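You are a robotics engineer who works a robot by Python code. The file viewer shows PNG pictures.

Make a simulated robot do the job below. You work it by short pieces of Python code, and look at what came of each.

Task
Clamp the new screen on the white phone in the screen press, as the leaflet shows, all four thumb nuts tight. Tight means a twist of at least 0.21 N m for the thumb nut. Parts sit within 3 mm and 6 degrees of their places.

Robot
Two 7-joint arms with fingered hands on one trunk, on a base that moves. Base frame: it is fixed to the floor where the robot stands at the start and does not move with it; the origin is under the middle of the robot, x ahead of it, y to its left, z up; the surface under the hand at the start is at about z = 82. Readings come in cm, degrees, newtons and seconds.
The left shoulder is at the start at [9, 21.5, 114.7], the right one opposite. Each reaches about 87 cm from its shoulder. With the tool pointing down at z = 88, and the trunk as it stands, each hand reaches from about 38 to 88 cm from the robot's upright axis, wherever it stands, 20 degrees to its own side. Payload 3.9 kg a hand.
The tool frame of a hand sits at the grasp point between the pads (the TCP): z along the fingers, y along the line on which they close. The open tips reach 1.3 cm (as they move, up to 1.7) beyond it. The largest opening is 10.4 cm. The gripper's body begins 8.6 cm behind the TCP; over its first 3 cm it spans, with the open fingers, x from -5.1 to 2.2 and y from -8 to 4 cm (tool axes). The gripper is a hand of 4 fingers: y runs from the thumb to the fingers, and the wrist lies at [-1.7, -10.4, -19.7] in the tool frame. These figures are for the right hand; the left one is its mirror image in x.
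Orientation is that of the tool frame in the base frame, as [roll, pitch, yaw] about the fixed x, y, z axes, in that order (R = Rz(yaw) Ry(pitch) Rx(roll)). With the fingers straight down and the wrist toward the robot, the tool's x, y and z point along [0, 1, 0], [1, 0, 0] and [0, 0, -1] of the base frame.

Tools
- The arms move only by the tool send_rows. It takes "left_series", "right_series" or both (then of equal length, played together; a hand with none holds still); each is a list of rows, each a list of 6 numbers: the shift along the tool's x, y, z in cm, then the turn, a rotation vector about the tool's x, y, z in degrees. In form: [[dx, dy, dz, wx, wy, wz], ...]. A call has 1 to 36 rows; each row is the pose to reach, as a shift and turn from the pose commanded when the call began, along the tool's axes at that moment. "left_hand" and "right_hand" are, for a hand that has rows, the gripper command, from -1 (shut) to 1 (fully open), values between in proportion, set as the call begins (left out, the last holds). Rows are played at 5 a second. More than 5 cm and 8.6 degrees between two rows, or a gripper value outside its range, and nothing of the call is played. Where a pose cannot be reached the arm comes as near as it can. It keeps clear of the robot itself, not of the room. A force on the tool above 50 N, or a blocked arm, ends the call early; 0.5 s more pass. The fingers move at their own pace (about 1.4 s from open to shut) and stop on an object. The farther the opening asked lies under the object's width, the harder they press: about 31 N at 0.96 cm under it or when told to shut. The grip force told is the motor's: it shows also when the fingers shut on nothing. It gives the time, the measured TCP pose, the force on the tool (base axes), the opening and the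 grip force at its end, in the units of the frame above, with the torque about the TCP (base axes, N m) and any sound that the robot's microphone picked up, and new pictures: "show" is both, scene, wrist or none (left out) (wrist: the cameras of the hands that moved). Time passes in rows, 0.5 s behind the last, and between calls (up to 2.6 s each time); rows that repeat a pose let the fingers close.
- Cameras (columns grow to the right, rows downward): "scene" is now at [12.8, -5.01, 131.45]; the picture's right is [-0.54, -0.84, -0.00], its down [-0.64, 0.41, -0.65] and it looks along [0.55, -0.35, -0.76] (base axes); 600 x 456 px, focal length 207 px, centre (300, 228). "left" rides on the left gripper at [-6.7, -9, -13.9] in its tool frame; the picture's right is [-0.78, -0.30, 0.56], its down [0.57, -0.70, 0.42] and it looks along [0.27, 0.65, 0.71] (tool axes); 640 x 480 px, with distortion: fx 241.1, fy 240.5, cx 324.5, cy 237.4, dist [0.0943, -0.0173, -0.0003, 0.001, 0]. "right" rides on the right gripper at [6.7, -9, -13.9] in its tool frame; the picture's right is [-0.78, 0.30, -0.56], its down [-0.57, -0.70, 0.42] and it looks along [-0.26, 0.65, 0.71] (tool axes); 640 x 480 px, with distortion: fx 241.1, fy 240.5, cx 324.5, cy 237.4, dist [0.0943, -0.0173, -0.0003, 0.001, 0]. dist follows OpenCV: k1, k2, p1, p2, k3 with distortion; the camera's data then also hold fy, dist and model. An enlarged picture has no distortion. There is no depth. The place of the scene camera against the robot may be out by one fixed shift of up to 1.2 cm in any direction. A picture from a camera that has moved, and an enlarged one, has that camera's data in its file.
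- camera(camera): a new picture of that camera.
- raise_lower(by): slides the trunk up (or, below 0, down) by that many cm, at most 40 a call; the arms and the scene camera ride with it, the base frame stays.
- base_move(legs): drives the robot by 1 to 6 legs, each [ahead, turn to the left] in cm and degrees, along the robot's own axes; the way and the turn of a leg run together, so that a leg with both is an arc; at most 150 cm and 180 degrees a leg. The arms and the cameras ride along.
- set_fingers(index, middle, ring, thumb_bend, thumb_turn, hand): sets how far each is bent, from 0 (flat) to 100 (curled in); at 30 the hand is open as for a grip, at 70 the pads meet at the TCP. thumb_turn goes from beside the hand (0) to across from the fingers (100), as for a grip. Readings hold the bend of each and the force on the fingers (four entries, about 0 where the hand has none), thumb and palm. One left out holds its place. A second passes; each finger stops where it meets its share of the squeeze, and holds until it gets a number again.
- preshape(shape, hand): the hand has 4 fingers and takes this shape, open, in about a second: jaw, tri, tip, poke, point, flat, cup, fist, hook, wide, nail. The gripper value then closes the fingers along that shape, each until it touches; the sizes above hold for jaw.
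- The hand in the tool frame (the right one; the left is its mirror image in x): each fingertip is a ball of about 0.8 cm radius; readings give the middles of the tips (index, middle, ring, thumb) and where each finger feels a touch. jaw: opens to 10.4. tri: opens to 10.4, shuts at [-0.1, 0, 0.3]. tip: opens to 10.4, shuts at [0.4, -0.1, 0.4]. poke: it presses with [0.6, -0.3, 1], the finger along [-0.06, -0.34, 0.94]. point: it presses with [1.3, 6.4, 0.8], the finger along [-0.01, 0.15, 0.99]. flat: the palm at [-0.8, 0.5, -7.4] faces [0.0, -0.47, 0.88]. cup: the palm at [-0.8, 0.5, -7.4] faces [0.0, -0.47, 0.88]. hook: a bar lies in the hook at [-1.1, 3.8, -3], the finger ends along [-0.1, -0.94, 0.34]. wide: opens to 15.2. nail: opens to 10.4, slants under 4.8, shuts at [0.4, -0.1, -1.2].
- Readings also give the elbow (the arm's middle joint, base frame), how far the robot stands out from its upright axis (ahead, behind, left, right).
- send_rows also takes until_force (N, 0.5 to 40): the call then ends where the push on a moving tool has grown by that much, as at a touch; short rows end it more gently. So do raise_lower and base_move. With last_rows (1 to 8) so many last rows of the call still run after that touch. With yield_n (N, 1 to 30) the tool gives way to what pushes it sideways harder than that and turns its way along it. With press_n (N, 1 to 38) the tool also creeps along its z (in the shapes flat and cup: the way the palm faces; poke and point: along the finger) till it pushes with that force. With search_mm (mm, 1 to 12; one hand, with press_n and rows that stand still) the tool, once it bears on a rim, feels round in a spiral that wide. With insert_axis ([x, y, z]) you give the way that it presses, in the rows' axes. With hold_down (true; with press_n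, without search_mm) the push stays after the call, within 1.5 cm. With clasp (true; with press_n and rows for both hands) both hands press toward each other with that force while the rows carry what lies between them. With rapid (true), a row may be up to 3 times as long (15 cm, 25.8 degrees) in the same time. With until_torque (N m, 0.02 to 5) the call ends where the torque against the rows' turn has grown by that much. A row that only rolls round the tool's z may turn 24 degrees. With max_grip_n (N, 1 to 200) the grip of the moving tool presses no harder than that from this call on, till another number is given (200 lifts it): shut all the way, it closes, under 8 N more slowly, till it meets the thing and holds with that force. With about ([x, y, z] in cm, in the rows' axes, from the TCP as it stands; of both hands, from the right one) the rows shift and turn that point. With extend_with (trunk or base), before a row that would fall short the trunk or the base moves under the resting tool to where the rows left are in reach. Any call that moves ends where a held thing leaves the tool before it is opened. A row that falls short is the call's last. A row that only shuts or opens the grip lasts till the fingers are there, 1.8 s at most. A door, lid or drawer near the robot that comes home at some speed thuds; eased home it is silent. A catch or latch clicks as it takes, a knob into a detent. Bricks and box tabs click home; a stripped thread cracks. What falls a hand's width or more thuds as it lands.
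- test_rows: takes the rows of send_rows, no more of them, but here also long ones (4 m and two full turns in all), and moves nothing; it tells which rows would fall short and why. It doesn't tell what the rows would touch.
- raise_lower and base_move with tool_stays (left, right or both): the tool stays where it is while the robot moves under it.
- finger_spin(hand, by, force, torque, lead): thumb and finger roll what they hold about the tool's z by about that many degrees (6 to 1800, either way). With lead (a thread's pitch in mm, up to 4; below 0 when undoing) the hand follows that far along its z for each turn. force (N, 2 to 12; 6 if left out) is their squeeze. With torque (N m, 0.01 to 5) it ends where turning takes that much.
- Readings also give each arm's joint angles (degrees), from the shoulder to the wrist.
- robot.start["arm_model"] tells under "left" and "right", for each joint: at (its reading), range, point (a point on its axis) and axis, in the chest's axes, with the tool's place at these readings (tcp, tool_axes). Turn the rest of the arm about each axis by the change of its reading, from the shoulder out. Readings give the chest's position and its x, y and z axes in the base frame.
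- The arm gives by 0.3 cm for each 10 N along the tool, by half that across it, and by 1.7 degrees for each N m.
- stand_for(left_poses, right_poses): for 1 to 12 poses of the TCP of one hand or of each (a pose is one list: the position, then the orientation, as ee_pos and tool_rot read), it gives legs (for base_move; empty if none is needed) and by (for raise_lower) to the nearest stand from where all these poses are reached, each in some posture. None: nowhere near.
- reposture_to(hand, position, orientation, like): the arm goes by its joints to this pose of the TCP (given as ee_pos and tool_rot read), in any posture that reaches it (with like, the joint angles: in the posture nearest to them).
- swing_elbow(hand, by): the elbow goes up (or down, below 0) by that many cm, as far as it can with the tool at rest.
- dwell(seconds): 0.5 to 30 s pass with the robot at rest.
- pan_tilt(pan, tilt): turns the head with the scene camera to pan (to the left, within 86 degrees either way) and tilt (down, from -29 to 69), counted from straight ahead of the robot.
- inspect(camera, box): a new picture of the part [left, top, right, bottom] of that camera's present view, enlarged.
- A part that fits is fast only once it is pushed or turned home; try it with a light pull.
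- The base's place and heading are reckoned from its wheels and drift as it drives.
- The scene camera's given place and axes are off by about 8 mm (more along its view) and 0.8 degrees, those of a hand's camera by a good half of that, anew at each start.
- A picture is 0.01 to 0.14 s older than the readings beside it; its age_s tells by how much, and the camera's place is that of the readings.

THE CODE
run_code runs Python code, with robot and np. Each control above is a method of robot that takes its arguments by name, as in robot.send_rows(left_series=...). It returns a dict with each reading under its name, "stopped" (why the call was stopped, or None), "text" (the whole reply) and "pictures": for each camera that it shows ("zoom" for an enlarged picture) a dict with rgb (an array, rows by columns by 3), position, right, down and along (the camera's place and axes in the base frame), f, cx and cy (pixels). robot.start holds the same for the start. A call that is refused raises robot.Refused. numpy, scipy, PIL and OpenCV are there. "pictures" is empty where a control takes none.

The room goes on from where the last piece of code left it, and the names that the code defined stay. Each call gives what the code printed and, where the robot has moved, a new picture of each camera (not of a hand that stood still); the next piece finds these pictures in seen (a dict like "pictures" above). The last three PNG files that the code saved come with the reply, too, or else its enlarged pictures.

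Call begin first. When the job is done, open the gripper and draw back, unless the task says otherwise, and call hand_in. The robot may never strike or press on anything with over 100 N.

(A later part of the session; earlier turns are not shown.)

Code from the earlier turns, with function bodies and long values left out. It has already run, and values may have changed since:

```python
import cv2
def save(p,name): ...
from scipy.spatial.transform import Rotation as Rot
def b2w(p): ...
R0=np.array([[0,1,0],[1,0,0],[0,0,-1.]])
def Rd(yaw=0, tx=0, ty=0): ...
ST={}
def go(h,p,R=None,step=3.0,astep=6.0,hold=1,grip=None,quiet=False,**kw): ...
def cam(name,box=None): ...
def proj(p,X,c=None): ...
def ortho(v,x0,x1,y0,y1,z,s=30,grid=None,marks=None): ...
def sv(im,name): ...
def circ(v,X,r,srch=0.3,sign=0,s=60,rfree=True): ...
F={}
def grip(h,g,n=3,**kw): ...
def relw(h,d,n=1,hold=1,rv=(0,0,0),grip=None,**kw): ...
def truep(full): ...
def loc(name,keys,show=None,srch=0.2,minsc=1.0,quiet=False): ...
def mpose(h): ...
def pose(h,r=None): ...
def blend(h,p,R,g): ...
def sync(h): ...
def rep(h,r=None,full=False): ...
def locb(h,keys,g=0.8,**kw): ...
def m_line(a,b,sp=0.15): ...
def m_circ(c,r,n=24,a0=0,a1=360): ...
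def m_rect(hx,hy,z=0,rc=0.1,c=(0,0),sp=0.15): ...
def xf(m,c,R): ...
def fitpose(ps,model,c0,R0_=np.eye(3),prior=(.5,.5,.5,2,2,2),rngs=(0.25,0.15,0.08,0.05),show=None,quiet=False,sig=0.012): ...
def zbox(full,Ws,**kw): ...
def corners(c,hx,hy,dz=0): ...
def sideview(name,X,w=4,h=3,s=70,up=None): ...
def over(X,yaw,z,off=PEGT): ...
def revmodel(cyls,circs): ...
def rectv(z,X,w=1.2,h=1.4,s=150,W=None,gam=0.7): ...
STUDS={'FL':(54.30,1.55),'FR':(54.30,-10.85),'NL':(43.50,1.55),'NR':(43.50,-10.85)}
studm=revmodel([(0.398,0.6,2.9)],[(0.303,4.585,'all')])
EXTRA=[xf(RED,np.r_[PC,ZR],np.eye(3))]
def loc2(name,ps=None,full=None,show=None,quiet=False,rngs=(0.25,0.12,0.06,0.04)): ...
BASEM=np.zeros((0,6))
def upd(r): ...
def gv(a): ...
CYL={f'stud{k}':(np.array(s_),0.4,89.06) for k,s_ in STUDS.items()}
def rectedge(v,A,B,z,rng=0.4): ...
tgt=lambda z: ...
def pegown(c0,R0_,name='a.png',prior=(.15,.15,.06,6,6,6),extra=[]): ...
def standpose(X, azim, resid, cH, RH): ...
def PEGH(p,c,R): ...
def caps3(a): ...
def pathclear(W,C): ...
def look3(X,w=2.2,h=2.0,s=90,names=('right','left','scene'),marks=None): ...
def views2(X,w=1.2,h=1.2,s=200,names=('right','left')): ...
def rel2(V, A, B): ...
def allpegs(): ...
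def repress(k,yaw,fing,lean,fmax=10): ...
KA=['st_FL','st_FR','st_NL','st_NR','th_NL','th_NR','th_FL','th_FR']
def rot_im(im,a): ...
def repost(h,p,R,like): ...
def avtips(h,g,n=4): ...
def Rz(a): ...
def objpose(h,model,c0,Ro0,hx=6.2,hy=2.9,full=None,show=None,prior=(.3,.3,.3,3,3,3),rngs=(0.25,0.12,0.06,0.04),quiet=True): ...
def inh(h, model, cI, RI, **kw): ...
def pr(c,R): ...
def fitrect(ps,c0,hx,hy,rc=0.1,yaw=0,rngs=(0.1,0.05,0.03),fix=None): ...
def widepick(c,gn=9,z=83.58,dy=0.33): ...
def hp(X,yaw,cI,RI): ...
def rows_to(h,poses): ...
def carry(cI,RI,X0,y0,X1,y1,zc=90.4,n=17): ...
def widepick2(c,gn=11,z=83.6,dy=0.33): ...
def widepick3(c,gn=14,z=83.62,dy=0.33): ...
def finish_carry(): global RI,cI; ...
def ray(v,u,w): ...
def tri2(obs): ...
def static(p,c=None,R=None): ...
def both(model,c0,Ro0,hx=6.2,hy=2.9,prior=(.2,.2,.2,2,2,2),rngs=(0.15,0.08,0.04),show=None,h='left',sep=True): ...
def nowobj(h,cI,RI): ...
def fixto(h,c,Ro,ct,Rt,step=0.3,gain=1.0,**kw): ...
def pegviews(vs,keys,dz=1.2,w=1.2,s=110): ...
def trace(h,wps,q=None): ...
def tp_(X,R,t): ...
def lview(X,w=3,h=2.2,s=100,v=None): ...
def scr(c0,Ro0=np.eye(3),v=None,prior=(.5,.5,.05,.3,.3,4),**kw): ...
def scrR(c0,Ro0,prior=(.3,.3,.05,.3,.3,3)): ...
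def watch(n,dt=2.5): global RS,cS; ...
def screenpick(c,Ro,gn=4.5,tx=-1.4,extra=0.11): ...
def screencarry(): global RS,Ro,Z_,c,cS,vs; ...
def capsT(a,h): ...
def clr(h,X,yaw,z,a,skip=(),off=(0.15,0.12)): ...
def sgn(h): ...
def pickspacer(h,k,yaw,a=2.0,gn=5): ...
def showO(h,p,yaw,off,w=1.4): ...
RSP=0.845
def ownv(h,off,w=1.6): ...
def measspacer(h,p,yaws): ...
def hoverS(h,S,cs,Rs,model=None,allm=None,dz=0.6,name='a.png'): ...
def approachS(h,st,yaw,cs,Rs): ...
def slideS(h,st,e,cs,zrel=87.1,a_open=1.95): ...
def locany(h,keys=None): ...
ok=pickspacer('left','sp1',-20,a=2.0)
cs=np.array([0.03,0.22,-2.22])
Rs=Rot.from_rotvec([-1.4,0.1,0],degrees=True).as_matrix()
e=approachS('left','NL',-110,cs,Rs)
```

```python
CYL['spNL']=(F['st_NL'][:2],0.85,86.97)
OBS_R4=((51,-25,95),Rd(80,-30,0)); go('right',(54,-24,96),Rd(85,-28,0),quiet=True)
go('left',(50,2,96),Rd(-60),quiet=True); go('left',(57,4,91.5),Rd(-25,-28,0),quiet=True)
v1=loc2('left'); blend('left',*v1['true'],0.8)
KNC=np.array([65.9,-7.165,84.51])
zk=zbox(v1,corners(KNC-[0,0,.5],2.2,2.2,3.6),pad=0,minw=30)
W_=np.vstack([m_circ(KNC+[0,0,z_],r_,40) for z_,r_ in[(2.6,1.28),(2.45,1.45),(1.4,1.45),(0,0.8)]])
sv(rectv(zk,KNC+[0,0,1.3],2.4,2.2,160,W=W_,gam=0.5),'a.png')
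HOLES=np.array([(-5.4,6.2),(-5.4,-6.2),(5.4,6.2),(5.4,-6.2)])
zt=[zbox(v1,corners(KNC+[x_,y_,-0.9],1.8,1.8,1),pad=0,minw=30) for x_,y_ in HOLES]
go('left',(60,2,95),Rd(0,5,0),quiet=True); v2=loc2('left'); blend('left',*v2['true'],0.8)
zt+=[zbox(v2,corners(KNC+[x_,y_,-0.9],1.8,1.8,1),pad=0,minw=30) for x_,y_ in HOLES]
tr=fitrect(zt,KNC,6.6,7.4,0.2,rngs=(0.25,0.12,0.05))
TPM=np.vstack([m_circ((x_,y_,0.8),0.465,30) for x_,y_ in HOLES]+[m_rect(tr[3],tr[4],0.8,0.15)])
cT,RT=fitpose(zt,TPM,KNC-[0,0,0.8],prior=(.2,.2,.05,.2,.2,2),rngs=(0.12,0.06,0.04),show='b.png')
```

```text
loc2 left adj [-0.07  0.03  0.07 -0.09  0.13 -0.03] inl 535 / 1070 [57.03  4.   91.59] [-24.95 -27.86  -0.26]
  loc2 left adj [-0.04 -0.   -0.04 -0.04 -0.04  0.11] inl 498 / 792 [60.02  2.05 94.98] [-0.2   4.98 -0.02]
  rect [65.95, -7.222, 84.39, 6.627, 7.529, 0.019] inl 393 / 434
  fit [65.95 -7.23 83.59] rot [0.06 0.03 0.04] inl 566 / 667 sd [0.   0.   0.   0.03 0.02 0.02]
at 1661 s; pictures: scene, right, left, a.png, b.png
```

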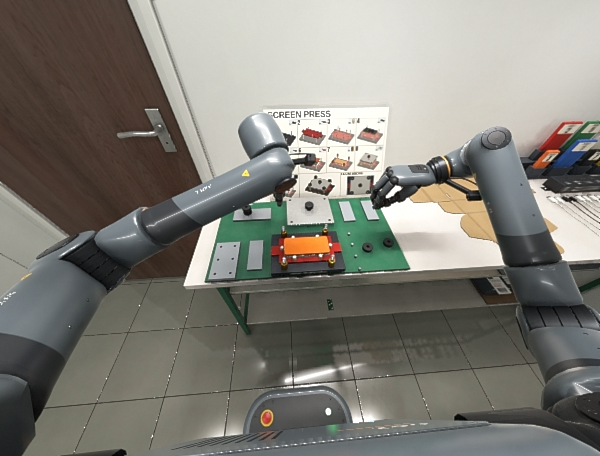

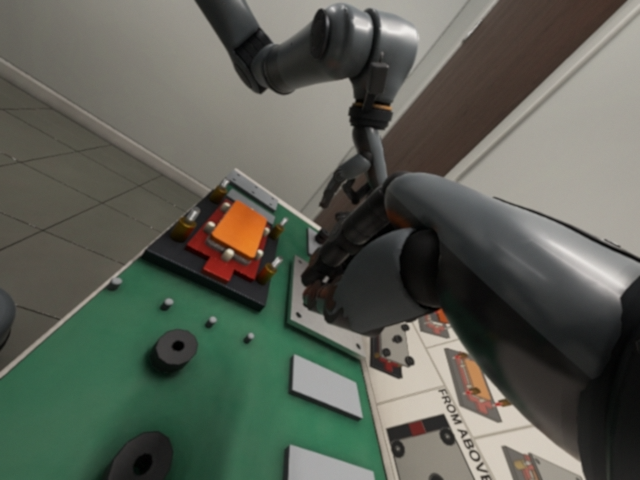

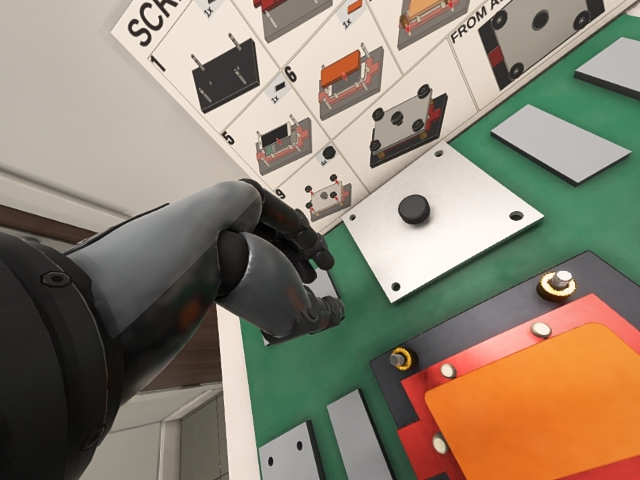

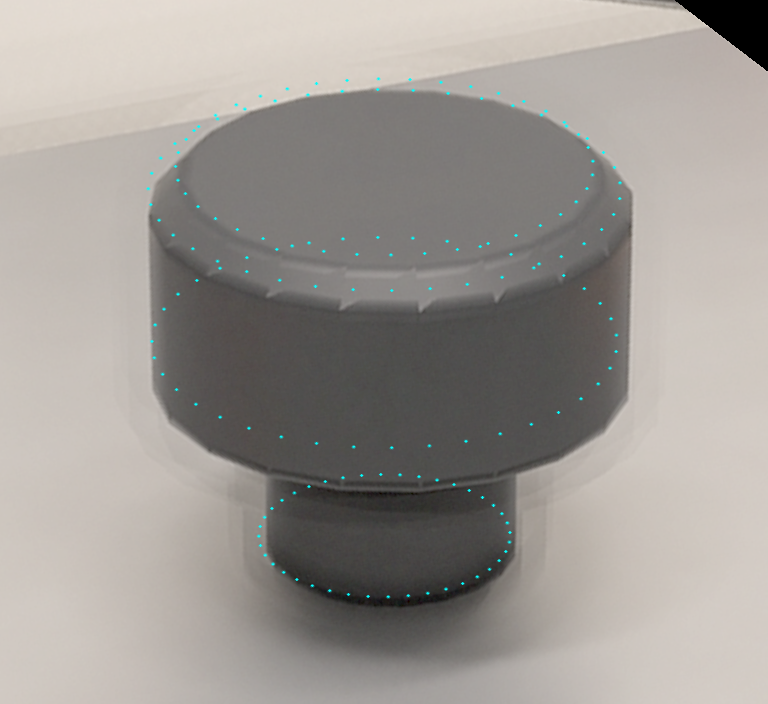

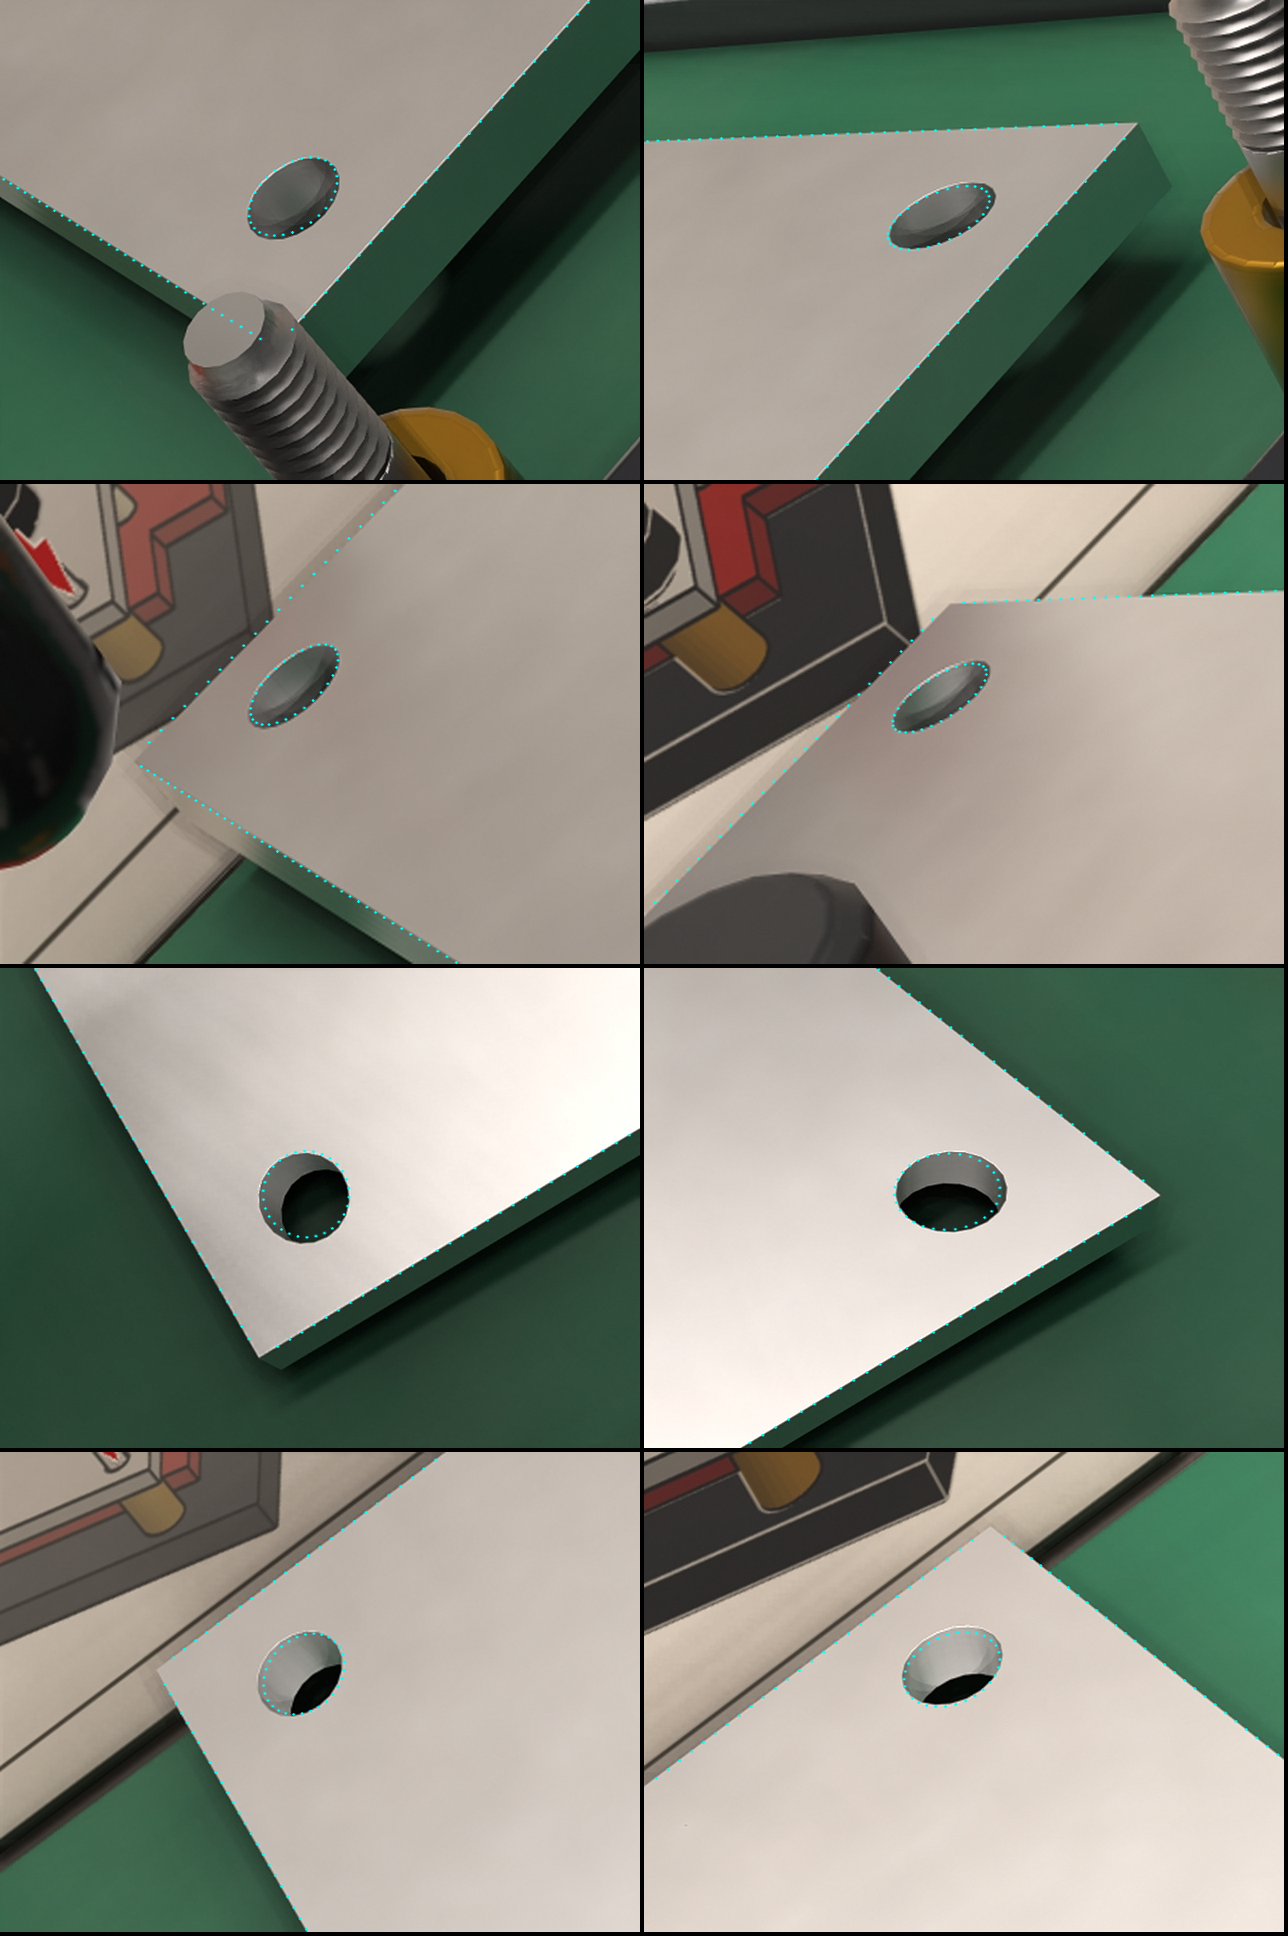

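```python
TPM=np.vstack([m_circ((x_,y_,0.8),0.48,30) for x_,y_ in HOLES]+[m_rect(6.6,7.5,0.8,0.15)])
KB=['th_NL','th_NR','th_FR','st_FR']
def platefit(v,c0,Ro0,prior=(.2,.2,.2,1.5,1.5,1.5),rngs=(0.2,0.1,0.05,0.035),quiet=False):
    zz=[]
    for x_,y_ in HOLES:
        C=corners(np.array([x_,y_,0.]),1.8,1.8,1)@Ro0.T+c0; uv=proj(v,C.mean(0))[0]
        if 0<uv[0]<640 and 0<uv[1]<480 and not(v['name']=='left' and uv[0]<290 and uv[1]>180 and v.get('self')): zz.append(zbox(v,C,pad=0,minw=30))
    return fitpose(zz,TPM,c0,Ro0,prior=prior,rngs=rngs,quiet=quiet)+(zz,)
go('left',*over(KNC,0,90.5,(0.15,0.03)),quiet=True,grip=gv(3.0))
v=locb('left',KB); cT,RT,zz=platefit(v,KNC-[0,0,.8],np.eye(3),prior=(.2,.2,.02,.1,.1,1))
go('left',*over(cT,0,88.6,(0.15,0.03)),quiet=True,step=0.8,until_force=2); v=locb('left',KB)
r=go('left',*over(cT,0,86.15,(0.15,0.03)),step=0.3,until_force=2); v=locb('left',KB)
r=grip('left',-1,9,max_grip_n=20); rep('left',r,True)
p,R=pose('left'); A=R@R0.T; cI,RI=A.T@(cT-p),A.T@RT
def inhT(cI,RI):
    f=cam('left'); f['adj']=np.zeros(6); f['self']=True; p,R=truep(f); A=R@R0.T
    c,Ro,zz=platefit(f,p+A@cI,A@RI,quiet=True); return A.T@(c-p),A.T@Ro
pr(cI,RI); cI,RI=inhT(cI,RI); pr(cI,RI)
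relw('left',(0,0,0.75),7,1)
for i in range(5):
    upd(robot.dwell(seconds=2.5)); cI,RI=inhT(cI,RI); print(ST['clock'],ST.get('left_touch'),ST['left_finger forces'],ST['left_mean force'],end=''); pr(cI,RI)
```

```text
loc left [65.92 -7.25 90.51] [ 0.31 -0.21  0.04] adj [ 0.08  0.02 -0.06 -0.   -0.01  0.04]
  fit [65.9  -7.16 83.7 ] rot [ 0.01  0.03 -0.01] inl 283 / 283 sd [0.   0.   0.01 0.06 0.05 0.02]
  loc left [65.93 -7.28 88.58] [-0.15  0.44  0.22] adj [ 0.08  0.01  0.01 -0.   -0.03  0.03]
left: est=[65.86 -7.31 86.14] p=[65.77 -7.36 86.06] ang=[-0.1 -0.2  0.2] F=[0.14 0.71 0.  ] T=[0.01 0.   0.01] open=4.04 grip=0.1
  loc left [65.82 -7.29 86.14] [-0.17 -0.15  0.17] adj [ 0.06 -0.1   0.1  -0.02 -0.03  0.01]
left: est=[65.83 -7.29 86.14] p=[65.77 -7.39 86.07] ang=[-0.1 -0.2  0.1] F=[-1.47  0.14  0.2 ] T=[-0.01 -0.02  0.06] open=2.1 grip=19.2
   q=[64.7, 18.0, -64.6, 78.9, 30.4, -78.2, 71.9] elbow=[ 35.56  23.22 102.79] chestz=113.0
   ff=[9.7, 8.7, 0.0, 0.0, 19.2, 0.1] bend=[61.0, 62.0, 100.0, 62.0, 100.0] tips=[[-0.85, 1.92, 0.35], [1.08, 1.93, 0.41], [2.97, -0.51, -6.46], [-0.04, -1.88, 0.31]]
   left_mean force: [-0.7, -0.01, 0.04] | left_touch: [[-0.62, 1.42, 0.38], [0.92, 1.37, 0.37], -, [0.06, -1.24, 0.31]] | right_mean force: [-0.08, -0.02, 0.03]
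    [ 0.07  0.13 -2.44] [-0.13  0.15  0.13]
    [ 0.08  0.16 -2.45] [-0.1   0.27  0.08]
1673.5 [[-0.7, 1.42, 0.38], [0.73, 1.53, 0.42], None, [0.06, -1.33, 0.25]] [10.1, 8.3, 0.1, 0.0, 17.0, 0.0] [0.07, -0.03, -4.21]    [-0.05  0.15 -2.38] [-0.99  1.56 -1.73]
1676.0 [[-0.7, 1.38, 0.43], [0.82, 1.5, 0.44], None, [0.1, -1.29, 0.32]] [10.1, 8.4, 0.0, 0.1, 17.0, 0.0] [0.03, 0.01, -4.42]    [ 0.1   0.17 -2.49] [ 0.32  0.3  -1.94]
1678.5 [[-0.66, 1.3, 0.45], [0.8, 1.51, 0.44], None, [0.2, -1.26, 0.3]] [10.1, 9.2, 0.1, 0.0, 17.8, 0.1] [0.03, -0.04, -4.35]    [ 0.1   0.19 -2.49] [ 0.32  0.46 -2.75]
1681.0 [[-0.74, 1.4, 0.33], [0.83, 1.55, 0.42], None, [0.2, -1.34, 0.31]] [10.1, 9.3, 0.0, 0.1, 17.9, 0.0] [-0.06, 0.1, -4.51]    [ 0.1   0.19 -2.49] [ 0.33  0.45 -2.76]
1683.5 [[-0.66, 1.5, 0.37], [0.71, 1.53, 0.39], None, [0.08, -1.26, 0.32]] [10.6, 8.2, 0.0, 0.0, 16.9, 0.0] [0.01, 0.06, -4.33]    [-0.05  0.15 -2.35] [ 0.27  0.28 -1.05]
at 1684 s; pictures: scene, left, 4790_zoom.png, 4793_zoom.png, 4794_zoom.png
```

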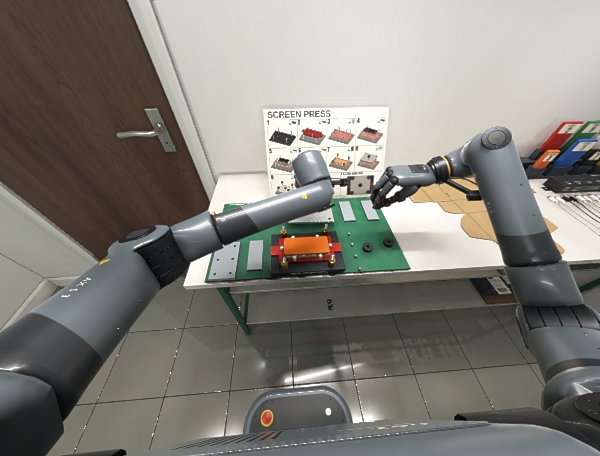

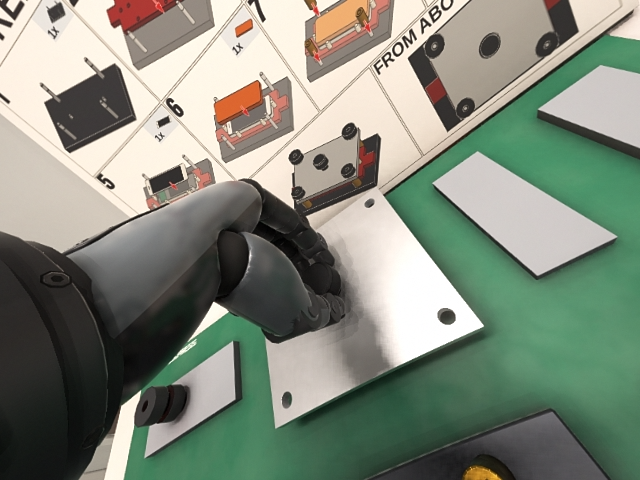

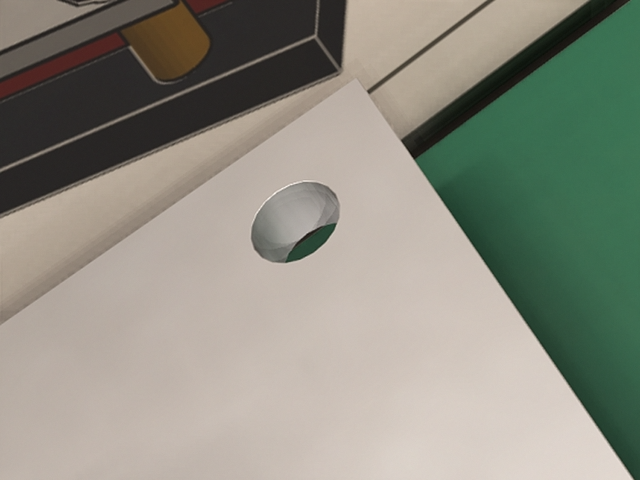

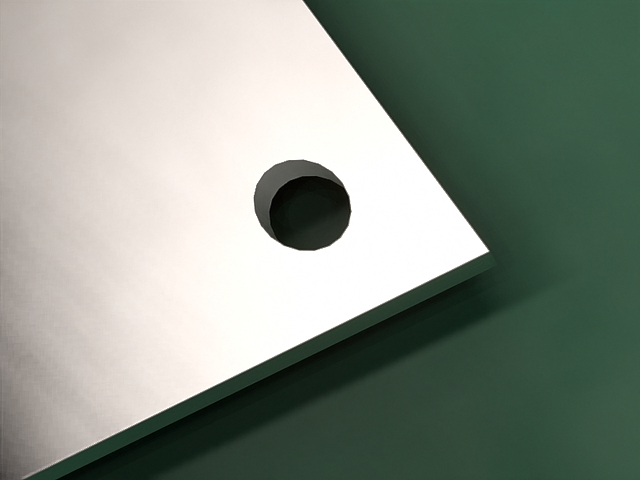

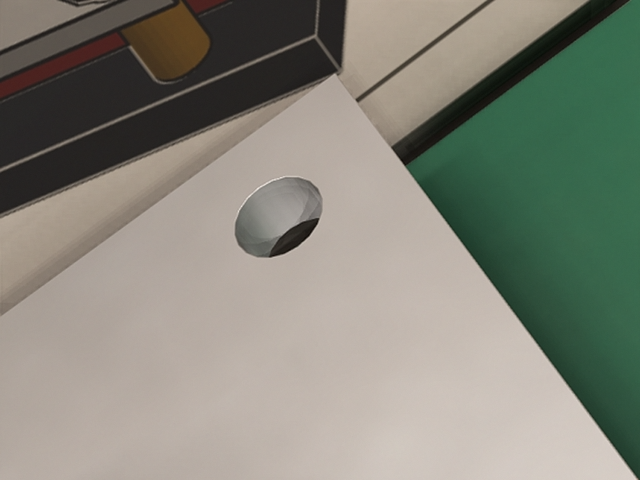

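```python
def inhT(cI,RI):
    f=cam('left'); f['adj']=np.zeros(6); f['self']=True; p,R=truep(f); A=R@R0.T
    c,Ro,zz=platefit(f,p+A@cI,A@RI,quiet=True,rngs=(0.4,0.2,0.1,0.05,0.035),prior=(.15,.15,.1,1,1,3)); return A.T@(c-p),A.T@Ro
for i in range(12):
    upd(robot.dwell(seconds=0.5)); cI,RI=inhT(cI,RI); print(ST['clock'],ST['left_finger forces'],ST['left_gripper_force'],ST['left_opening'],end=''); pr(cI,RI)
```

```text
1684.0 [11.0, 8.2, 0.0, 0.0, 17.3, 0.0] 19.6 1.99    [ 0.11  0.14 -2.48] [ 0.52  0.33 -1.05]
1684.5 [10.8, 8.7, 0.0, 0.0, 17.7, 0.0] 20.1 2.05    [ 0.12  0.13 -2.5 ] [-0.4  -0.09 -1.93]
1685.0 [10.9, 8.6, 0.1, 0.0, 17.7, 0.1] 20.3 2.05    [ 0.13  0.13 -2.51] [-0.46 -0.13 -1.95]
1685.5 [11.0, 8.7, 0.0, 0.0, 17.6, 0.0] 19.9 2.05    [ 0.13  0.13 -2.51] [-0.47 -0.15 -1.94]
1686.1 [10.2, 9.6, 0.0, 0.1, 17.9, 0.1] 20.2 2.05    [ 0.13  0.16 -2.5 ] [-0.65 -0.18 -4.04]
1686.6 [10.1, 9.7, 0.1, 0.1, 17.8, 0.0] 20.1 2.04    [ 0.13  0.17 -2.51] [-0.76 -0.33 -4.39]
1687.1 [10.0, 9.4, 0.1, 0.1, 17.2, 0.0] 20.3 2.03    [ 0.13  0.17 -2.51] [-0.78 -0.54 -4.41]
1687.6 [10.9, 8.7, 0.0, 0.0, 17.6, 0.0] 20.2 2.05    [ 0.12  0.14 -2.5 ] [-0.81 -0.47 -3.49]
1688.1 [11.1, 8.9, 0.0, 0.0, 17.9, 0.0] 19.8 2.08    [ 0.13  0.13 -2.5 ] [-0.77 -0.32 -2.99]
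1688.6 [11.1, 8.9, 0.0, 0.1, 18.0, 0.0] 19.9 2.08    [ 0.13  0.13 -2.5 ] [-0.75 -0.35 -2.98]
1689.1 [11.1, 8.8, 0.0, 0.0, 18.0, 0.0] 19.7 2.08    [ 0.13  0.13 -2.5 ] [-0.74 -0.34 -2.98]
1689.6 [11.1, 8.9, 0.0, 0.0, 18.0, 0.1] 20.2 2.08    [ 0.13  0.13 -2.5 ] [-0.75 -0.35 -2.98]
at 1690 s; pictures: scene, 4839_zoom.png, 4842_zoom.png, 4843_zoom.png
```

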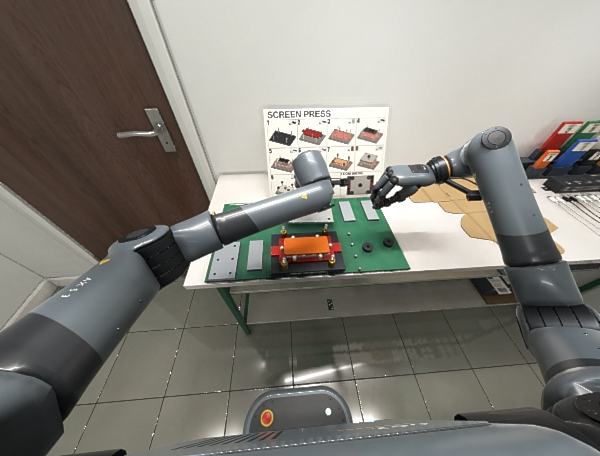

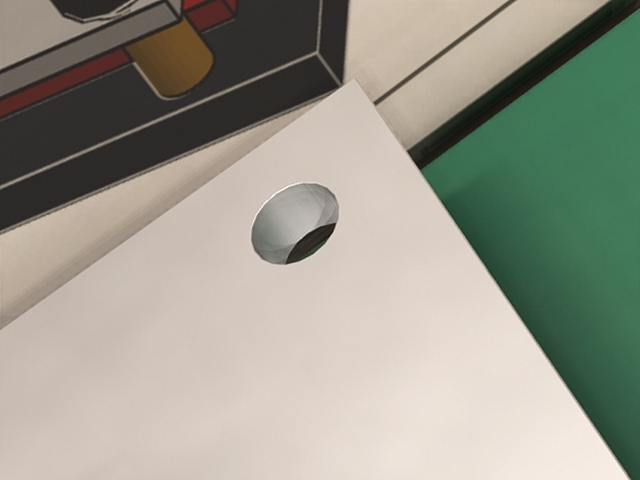

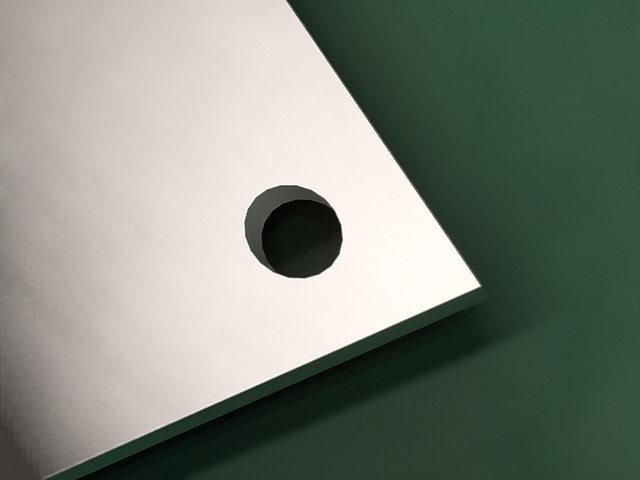

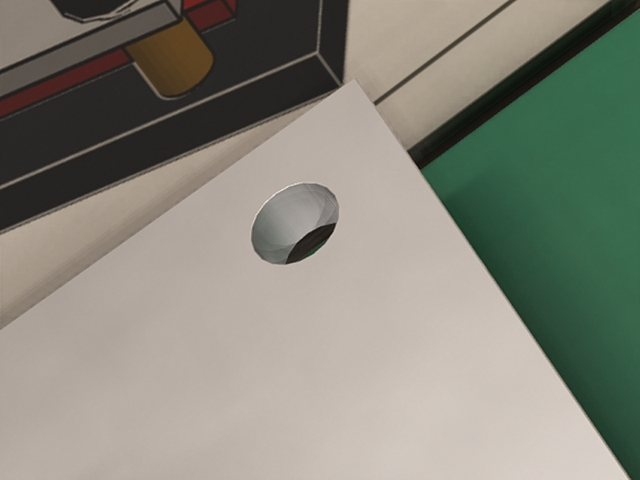

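```python
r=grip('left',-0.70,3,max_grip_n=200); print(ST['left_finger forces'],ST['left_gripper_force'],ST['left_opening'],ST['left_mean force'])
for i in range(14):
    upd(robot.dwell(seconds=0.7)); cI,RI=inhT(cI,RI); print(ST['clock'],ST['left_finger forces'],ST['left_gripper_force'],ST['left_opening'],end=''); pr(cI,RI)
print(ST['left_mean force'],ST.get('left_touch')); save(cam('left'),'a.png')
```

```text
[7.7, 7.4, 0.0, 0.0, 13.3, 0.1] 15.6 2.08 [-0.06, -0.21, -4.3]
1691.4 [8.1, 7.4, 0.1, 0.0, 13.6, 0.0] 15.9 2.04    [ 0.12  0.17 -2.52] [ 0.29 -0.44 -2.52]
1692.1 [8.0, 7.3, 0.0, 0.1, 13.7, 0.0] 15.6 2.04    [ 0.12  0.16 -2.52] [ 0.34 -0.43 -2.54]
1692.8 [8.0, 7.3, 0.0, 0.1, 13.6, 0.0] 15.1 2.04    [ 0.12  0.16 -2.52] [ 0.35 -0.43 -2.54]
1693.5 [7.9, 7.4, 0.0, 0.1, 13.6, 0.0] 15.9 2.04    [ 0.12  0.16 -2.52] [ 0.35 -0.43 -2.54]
1694.2 [8.0, 7.4, 0.0, 0.0, 13.6, 0.1] 15.7 2.04    [ 0.12  0.17 -2.52] [ 0.35 -0.43 -2.54]
1694.9 [7.9, 7.5, 0.0, 0.1, 13.7, 0.1] 16.0 2.04    [ 0.12  0.16 -2.52] [ 0.35 -0.43 -2.54]
1695.6 [8.0, 7.4, 0.0, 0.0, 13.6, 0.0] 15.7 2.04    [ 0.12  0.16 -2.52] [ 0.35 -0.43 -2.54]
1696.3 [7.9, 7.3, 0.1, 0.0, 13.6, 0.0] 15.7 2.03    [ 0.12  0.17 -2.52] [ 0.32 -0.4  -2.59]
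1697.0 [7.9, 7.1, 0.1, 0.0, 13.5, 0.0] 15.2 2.01    [ 0.12  0.17 -2.52] [-0.31  0.01 -3.71]
1697.7 [7.5, 6.0, 0.1, 0.1, 11.8, 0.0] 13.6 1.97    [ 0.11  0.15 -2.53] [-0.49 -0.52 -3.13]
1698.4 [8.2, 6.8, 0.0, 0.1, 13.1, 0.0] 17.5 2.11    [ 0.12  0.12 -2.52] [-1.3  -0.22 -3.28]
1699.1 [9.0, 7.6, 0.0, 0.0, 14.6, 0.0] 16.2 2.07    [ 0.11  0.15 -2.53] [-0.37  0.14 -3.42]
1699.8 [8.8, 8.1, 0.0, 0.0, 15.1, 0.0] 16.5 2.07    [ 0.12  0.15 -2.52] [-0.33  0.15 -3.48]
1700.5 [8.8, 7.7, 0.0, 0.0, 14.4, 0.1] 17.9 2.12    [ 0.09  0.15 -2.51] [-0.31  0.53 -3.54]
[0.13, 0.06, -4.27] [[-0.74, 1.4, 0.38], [0.86, 1.48, 0.42], None, [0.2, -1.3, 0.32]]
at 1701 s; pictures: scene, a.png
```

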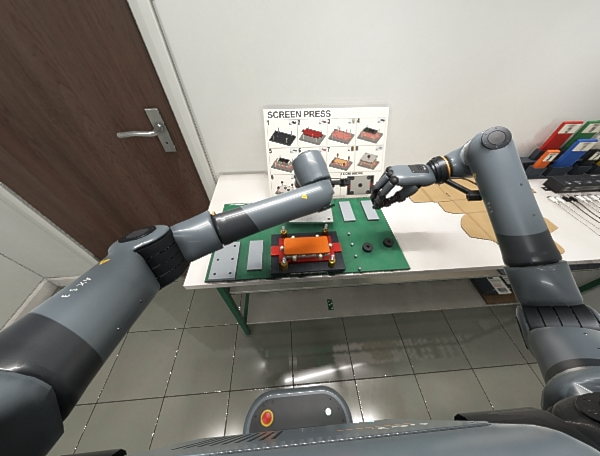

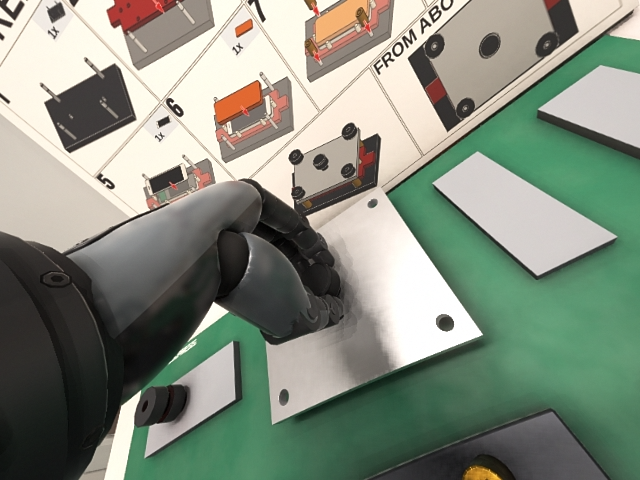

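```python
TT_=np.array([48.90,-4.65,89.055])
r=relw('left',(-0.5,0,6.2),8,1); rep('left',r)
cI,RI=inhT(cI,RI); pr(cI,RI)
go('left',*hp(TT_+[0,0,1.6],0,cI,RI),step=1.2,quiet=True,hold=3)
cI,RI=inhT(cI,RI); pr(cI,RI)
go('left',*hp(TT_+[0,0,0.6],0,cI,RI),step=0.3,quiet=True,until_force=2,hold=2)
BASE0=BASEM; BASEM=m_rect(6.7,9.93,84.47,0.5,(48.90,-4.65),0.1)
_static1=static
def static(p,c=None,R=None):
    sm=revmodel([(0.4,2.6,2.95),(RSP,0.2,2.3)],[])
    out=[xf(sm(p,np.r_[s_,84.47],np.eye(3)),np.r_[s_,84.47],np.eye(3))[::2] for s_ in STUDS.values()]
    if p['name']=='right': out.append(_static1(p))
    return np.vstack(out+[EXTRA[0],BASEM])
def platemeas(show=None):
    global cI,RI
    cI,RI=inhT(cI,RI); vl=loc2('left',quiet=True); vr=loc2('right',quiet=True)
    p,R=vl['true']; A=R@R0.T; cL,RL=p+A@cI,A@RI; print('  L',end=''); pr(cL-TT_,RL)
    cR,RR,zz=platefit(vr,cL,RL,prior=(.1,.1,.04,.5,.5,1),quiet=True); print('  R',end=''); pr(cR-TT_,RR)
    S=F['st_NR']; z=zbox(vl,corners(S-[0,0,.2],1.2,1.2,1.8),pad=0,minw=30)
    hm=m_circ((-5.4,-6.2,0.8),0.48,40); H0=cL+RL@[-5.4,-6.2,0.8]
    ch=circ(z,H0,0.48,0.2,0,rfree=False); cs_=circ(z,S,0.3,0.25,0,rfree=False)
    print('  NR hole-stud',(ch[0]-cs_[0]).round(3),'stud res',(cs_[0]-S).round(3),round(cs_[2],2))
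    ims=[ortho(z,S[0]-.9,S[0]+.9,S[1]-.9,S[1]+.9,S[2],150,marks=[S]),cv2.resize(cs_[3],(270,270))]
    ims+=[rectv(zbox(vr,corners(F[k]-[0,0,1.2],1.3,1.3,3),pad=0,minw=30),F[k]+[0,0,.4],1.35,1.35,100,W=np.vstack([xf(TPM,cR,RR),m_circ(F[k],.3)])) for k in('st_NR','st_FR')]
    sv(np.hstack([i[:270] for i in ims]),'a.png'); blend('left',*vl['true'],0.7)
    return cL,RL,cR,RR,ch[0]-cs_[0]
M_=platemeas(); print(nowobj('left',cI,RI)[0]-TT_)
```

```text
left: est=[65.37 -7.32 93.09] p=[65.42 -7.35 93.08] ang=[-0.1 -0.2  0.1] F=[-0.48 -0.42 -4.7 ] T=[-0.01  0.02 -0.01] open=2.12 grip=18.0
   left_touch: [[-0.68, 1.48, 0.4], [0.77, 1.52, 0.45], -, [0.11, -1.26, 0.34]]
    [ 0.1   0.16 -2.52] [-0.26  0.52 -3.88]
    [ 0.1   0.18 -2.54] [ 0.6  -0.14 -3.69]
  L    [ 0.17 -0.09  0.44] [ 0.09 -0.07  0.34]
  R    [ 0.2  -0.24  0.42] [0.56 0.07 0.63]
  NR hole-stud [ 0.14 -0.04  1.23] stud res [ 0.07 -0.09  0.  ] 1.76
[ 0.12 -0.07  0.49]
at 1708 s; pictures: scene, left, a.png
```

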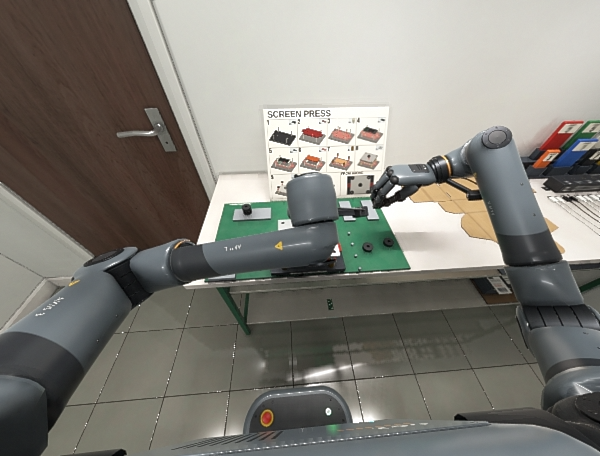

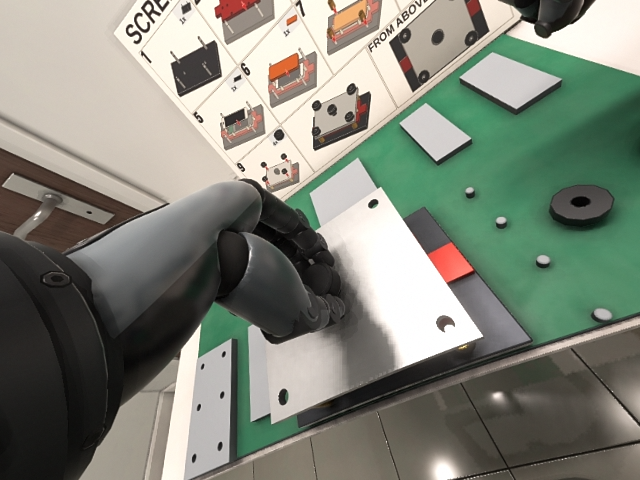

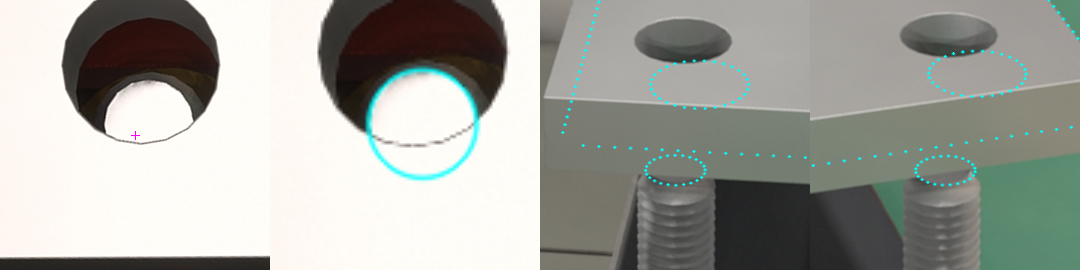

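```python
TPM2=np.vstack([TPM,m_line((-6.5,-7.5,0),(6.5,-7.5,0))])
def platemeas(z0):
    global cI,RI
    cI,RI=inhT(cI,RI); vr=loc2('right',quiet=True); vl=cam('left'); vl['adj']=np.zeros(6)
    p,R=pose('left'); A=R@R0.T; cE,RE=p+A@cI,A@RI; print('  est',end=''); pr(cE-TT_,RE)
    zz=[zbox(vr,corners(TT_+[x_,y_,z0-0.8],1.9,1.9,2),pad=0,minw=30) for x_,y_ in HOLES]
    cR,RR=fitpose(zz,TPM2,np.r_[TT_[:2],TT_[2]+z0],RE,prior=(.15,.12,.2,.7,.7,1),rngs=(0.25,0.12,0.06,0.04),quiet=True); print('  R',end=''); pr(cR-TT_,RR)
    sres=[fitpose([zz[i]],studm,np.r_[F[k][:2],84.47],prior=(.05,.02,.1,.01,.01,.01),rngs=(0.1,0.05),quiet=True)[0]-np.r_[F[k][:2],84.47] for i,k in[(1,'st_NR'),(3,'st_FR')]]; print('  stud res R',sres)
    S=F['st_NR']; z=zbox(vl,corners(S-[0,0,.2],1.2,1.2,1.8),pad=0,minw=30); H0=cR+RR@[-5.4,-6.2,0.8]
    pl,Rl=truep(vl); Hl=pl+Rl@R0.T@(cI+RI@[-5.4,-6.2,0.8]); dz=H0[2]-S[2]
    cs_=circ(z,np.r_[S[:2],Hl[2]-dz],0.3,0.25,0,rfree=False); d=Hl-cs_[0]; print('  NR hole-stud (L)',d.round(3),round(cs_[2],2),' (R)',(H0-S).round(3))
    ims=[cv2.resize(cs_[3],(270,270))]+[rectv(zz[i],F[k]+[0,0,.4],1.35,1.35,100,W=np.vstack([xf(TPM2,cR,RR),m_circ(F[k],.3)]))[:270] for i,k in[(1,'st_NR'),(3,'st_FR')]]
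    sv(np.hstack(ims),'a.png'); return cR,RR,d,RE
cR,RR,d,RE=platemeas(0.8); print(mpose('left')[0]+mpose('left')[1]@R0.T@cI-TT_)
```

```text
est    [ 0.12 -0.07  0.49] [ 0.05 -0.04  0.23]
  R    [0.03 0.11 0.66] [ 0.24 -0.06  0.35]
  stud res R [array([0.  , 0.  , 0.04]), array([-0.04,  0.  ,  0.03])]
  NR hole-stud (L) [ 0.09 -0.05  1.43] 1.78  (R) [0.07 0.08 1.43]
[-0.03 -0.02  0.54]
at 1708 s; pictures: a.png
```

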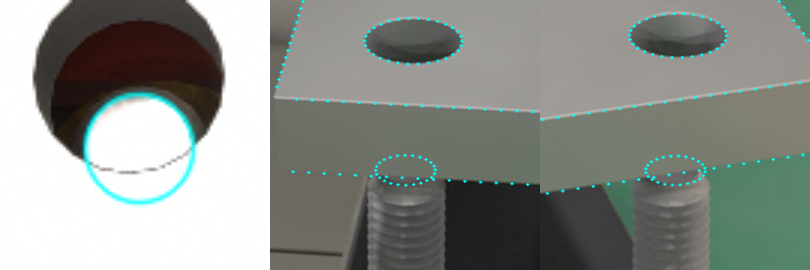

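```python
sync('left')
relw('left',(-0.04,0.02,-0.45),3,1,rv=(0,0,-0.2))
for it in range(3):
    cR,RR,d,RE=platemeas(0.25); yw_=float(Rot.from_matrix(RR).as_rotvec(degrees=True)[2])
    eN=np.array([(d[0]+(cR+RR@[-5.4,-6.2,0.8]-F['st_NR'])[0])/2,d[1]]); ec=eN-np.radians(yw_)*np.array([6.2,-5.4]); print('  centre err',ec,'yaw',yw_)
    if np.abs(ec).max()<0.06 and abs(yw_)<0.4: break
    relw('left',(-ec[0]*.8,-ec[1]*.8,0),1,1,rv=(0,0,-0.6*yw_))
r=relw('left',(-ec[0]*.6,-ec[1]*.6,-0.9),9,0,until_force=2.5); rep('left',r)
grip('left',None,2); print(b2w(ST['left_mean force']),b2w(ST['left_torque']))
vr=loc2('right',quiet=True)
sv(np.hstack([rectv(zbox(vr,corners(F[k]-[0,0,1.5],1.5,1.5,3),pad=0,minw=30),F[k],1.6,1.6,90) for k in('st_NR','st_FR','st_NL','st_FL')]),'b.png')
```

```text
est    [-0.07  0.    0.08] [ 0.19 -0.04  0.1 ]
  R    [-0.04  0.14  0.19] [-0.15  0.04 -0.02]
  stud res R [array([ 0., -0.,  0.]), array([-0.04,  0.  ,  0.  ])]
  NR hole-stud (L) [-0.04  0.01  1.01] 2.86  (R) [-0.04  0.15  1.01]
  centre err [-0.04  0.01] yaw -0.019158572936128063
left: est=[48.77 -4.82 90.78] p=[48.76 -4.82 90.66] ang=[ 3.8  0.2 -0.7] F=[ 0.45  0.73 -4.2 ] T=[-0.04  0.02  0.08] open=2.11 grip=17.6
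   left_touch: [[-0.74, 1.44, 0.36], [0.74, 1.44, 0.39], -, [0.25, -1.34, 0.37]]
[ 0.49 -0.   -4.38] [-0.02  0.03  0.03]
at 1711 s; pictures: scene, left, a.png, b.png
```

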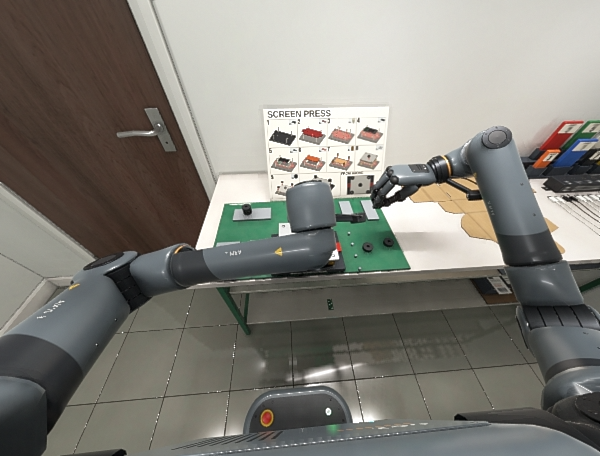

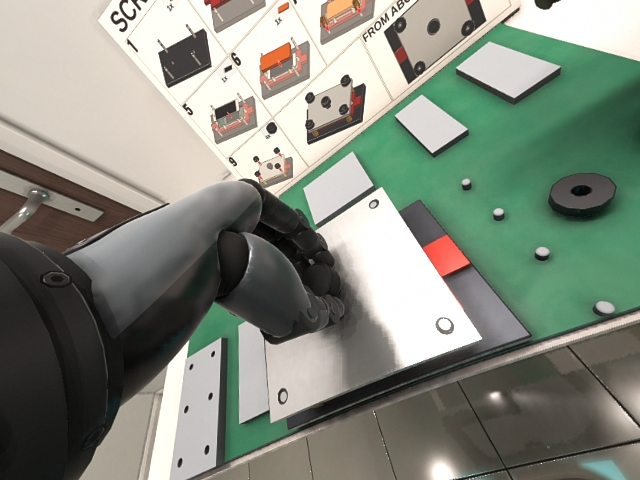

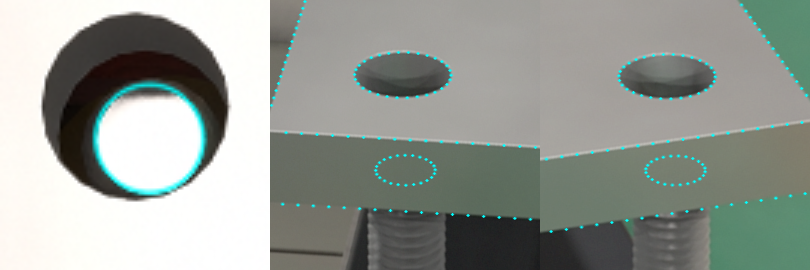

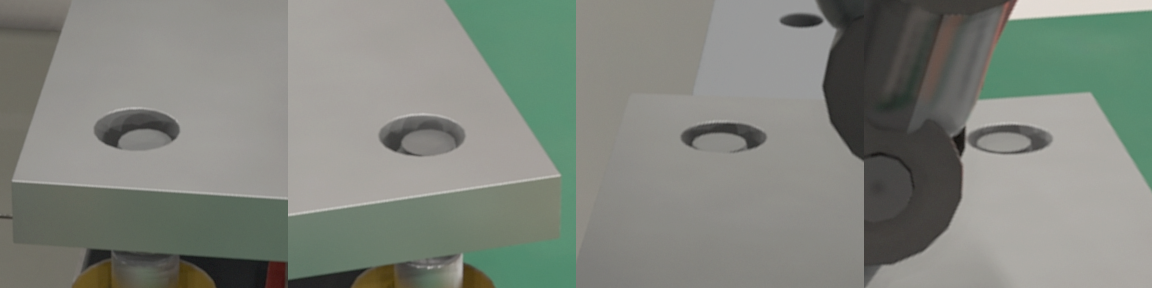

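```python
relw('left',(0.02,0,0),1,0,rv=(0,0,0.3))
for it in range(4):
    r=relw('left',(0,0,-1.0),10,0,until_force=3.5); grip('left',None,2); f=b2w(ST['left_mean force']); print(r['stopped'] is not None,pose('left')[0],pose('left')[0][2]+cI[2],f,b2w(ST['left_torque']))
    if r['stopped'] and pose('left')[0][2]+cI[2]<87.15: break
if f[2]<-1: relw('left',(0,0,-0.08),2,2); print(b2w(ST['left_mean force']))
r=grip('left',gv(2.9),6); rep('left',r)
relw('left',(0,0,3.5),5,1,until_force=3)
vr=loc2('right',quiet=True)
sv(np.hstack([rectv(zbox(vr,corners(F[k]-[0,0,4.6],1.7,1.7,5),pad=0,minw=30),F[k]-[0,0,2],1.9,2.6,80) for k in('st_NR','st_FR')]+[sideview('scene',(43.5,-10.85,87),1.9,2.6,80),sideview('scene',(43.5,1.55,87),1.9,2.6,80)]),'b.png')
```

```text
False [48.78 -4.82 89.77] 87.2175755315273 [-0.3   0.37 -4.35] [0.01 0.03 0.04]
True [48.78 -4.82 89.5 ] 86.94885599232728 [-0.54  0.18 -3.76] [0.   0.   0.05]
[ 0.43  0.28 -2.4 ]
left: est=[48.78 -4.83 89.43] p=[48.72 -4.88 89.38] ang=[ 3.7 -0.1 -0.7] F=[-0.02 -0.22  0.4 ] T=[ 0.04 -0.02  0.02] open=4.01 grip=0.0
   left_mean force: [-0.09, -0.01, -0.07] | right_mean force: [-0.04, -0.22, -0.09]
at 1723 s; pictures: scene, left, b.png
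```

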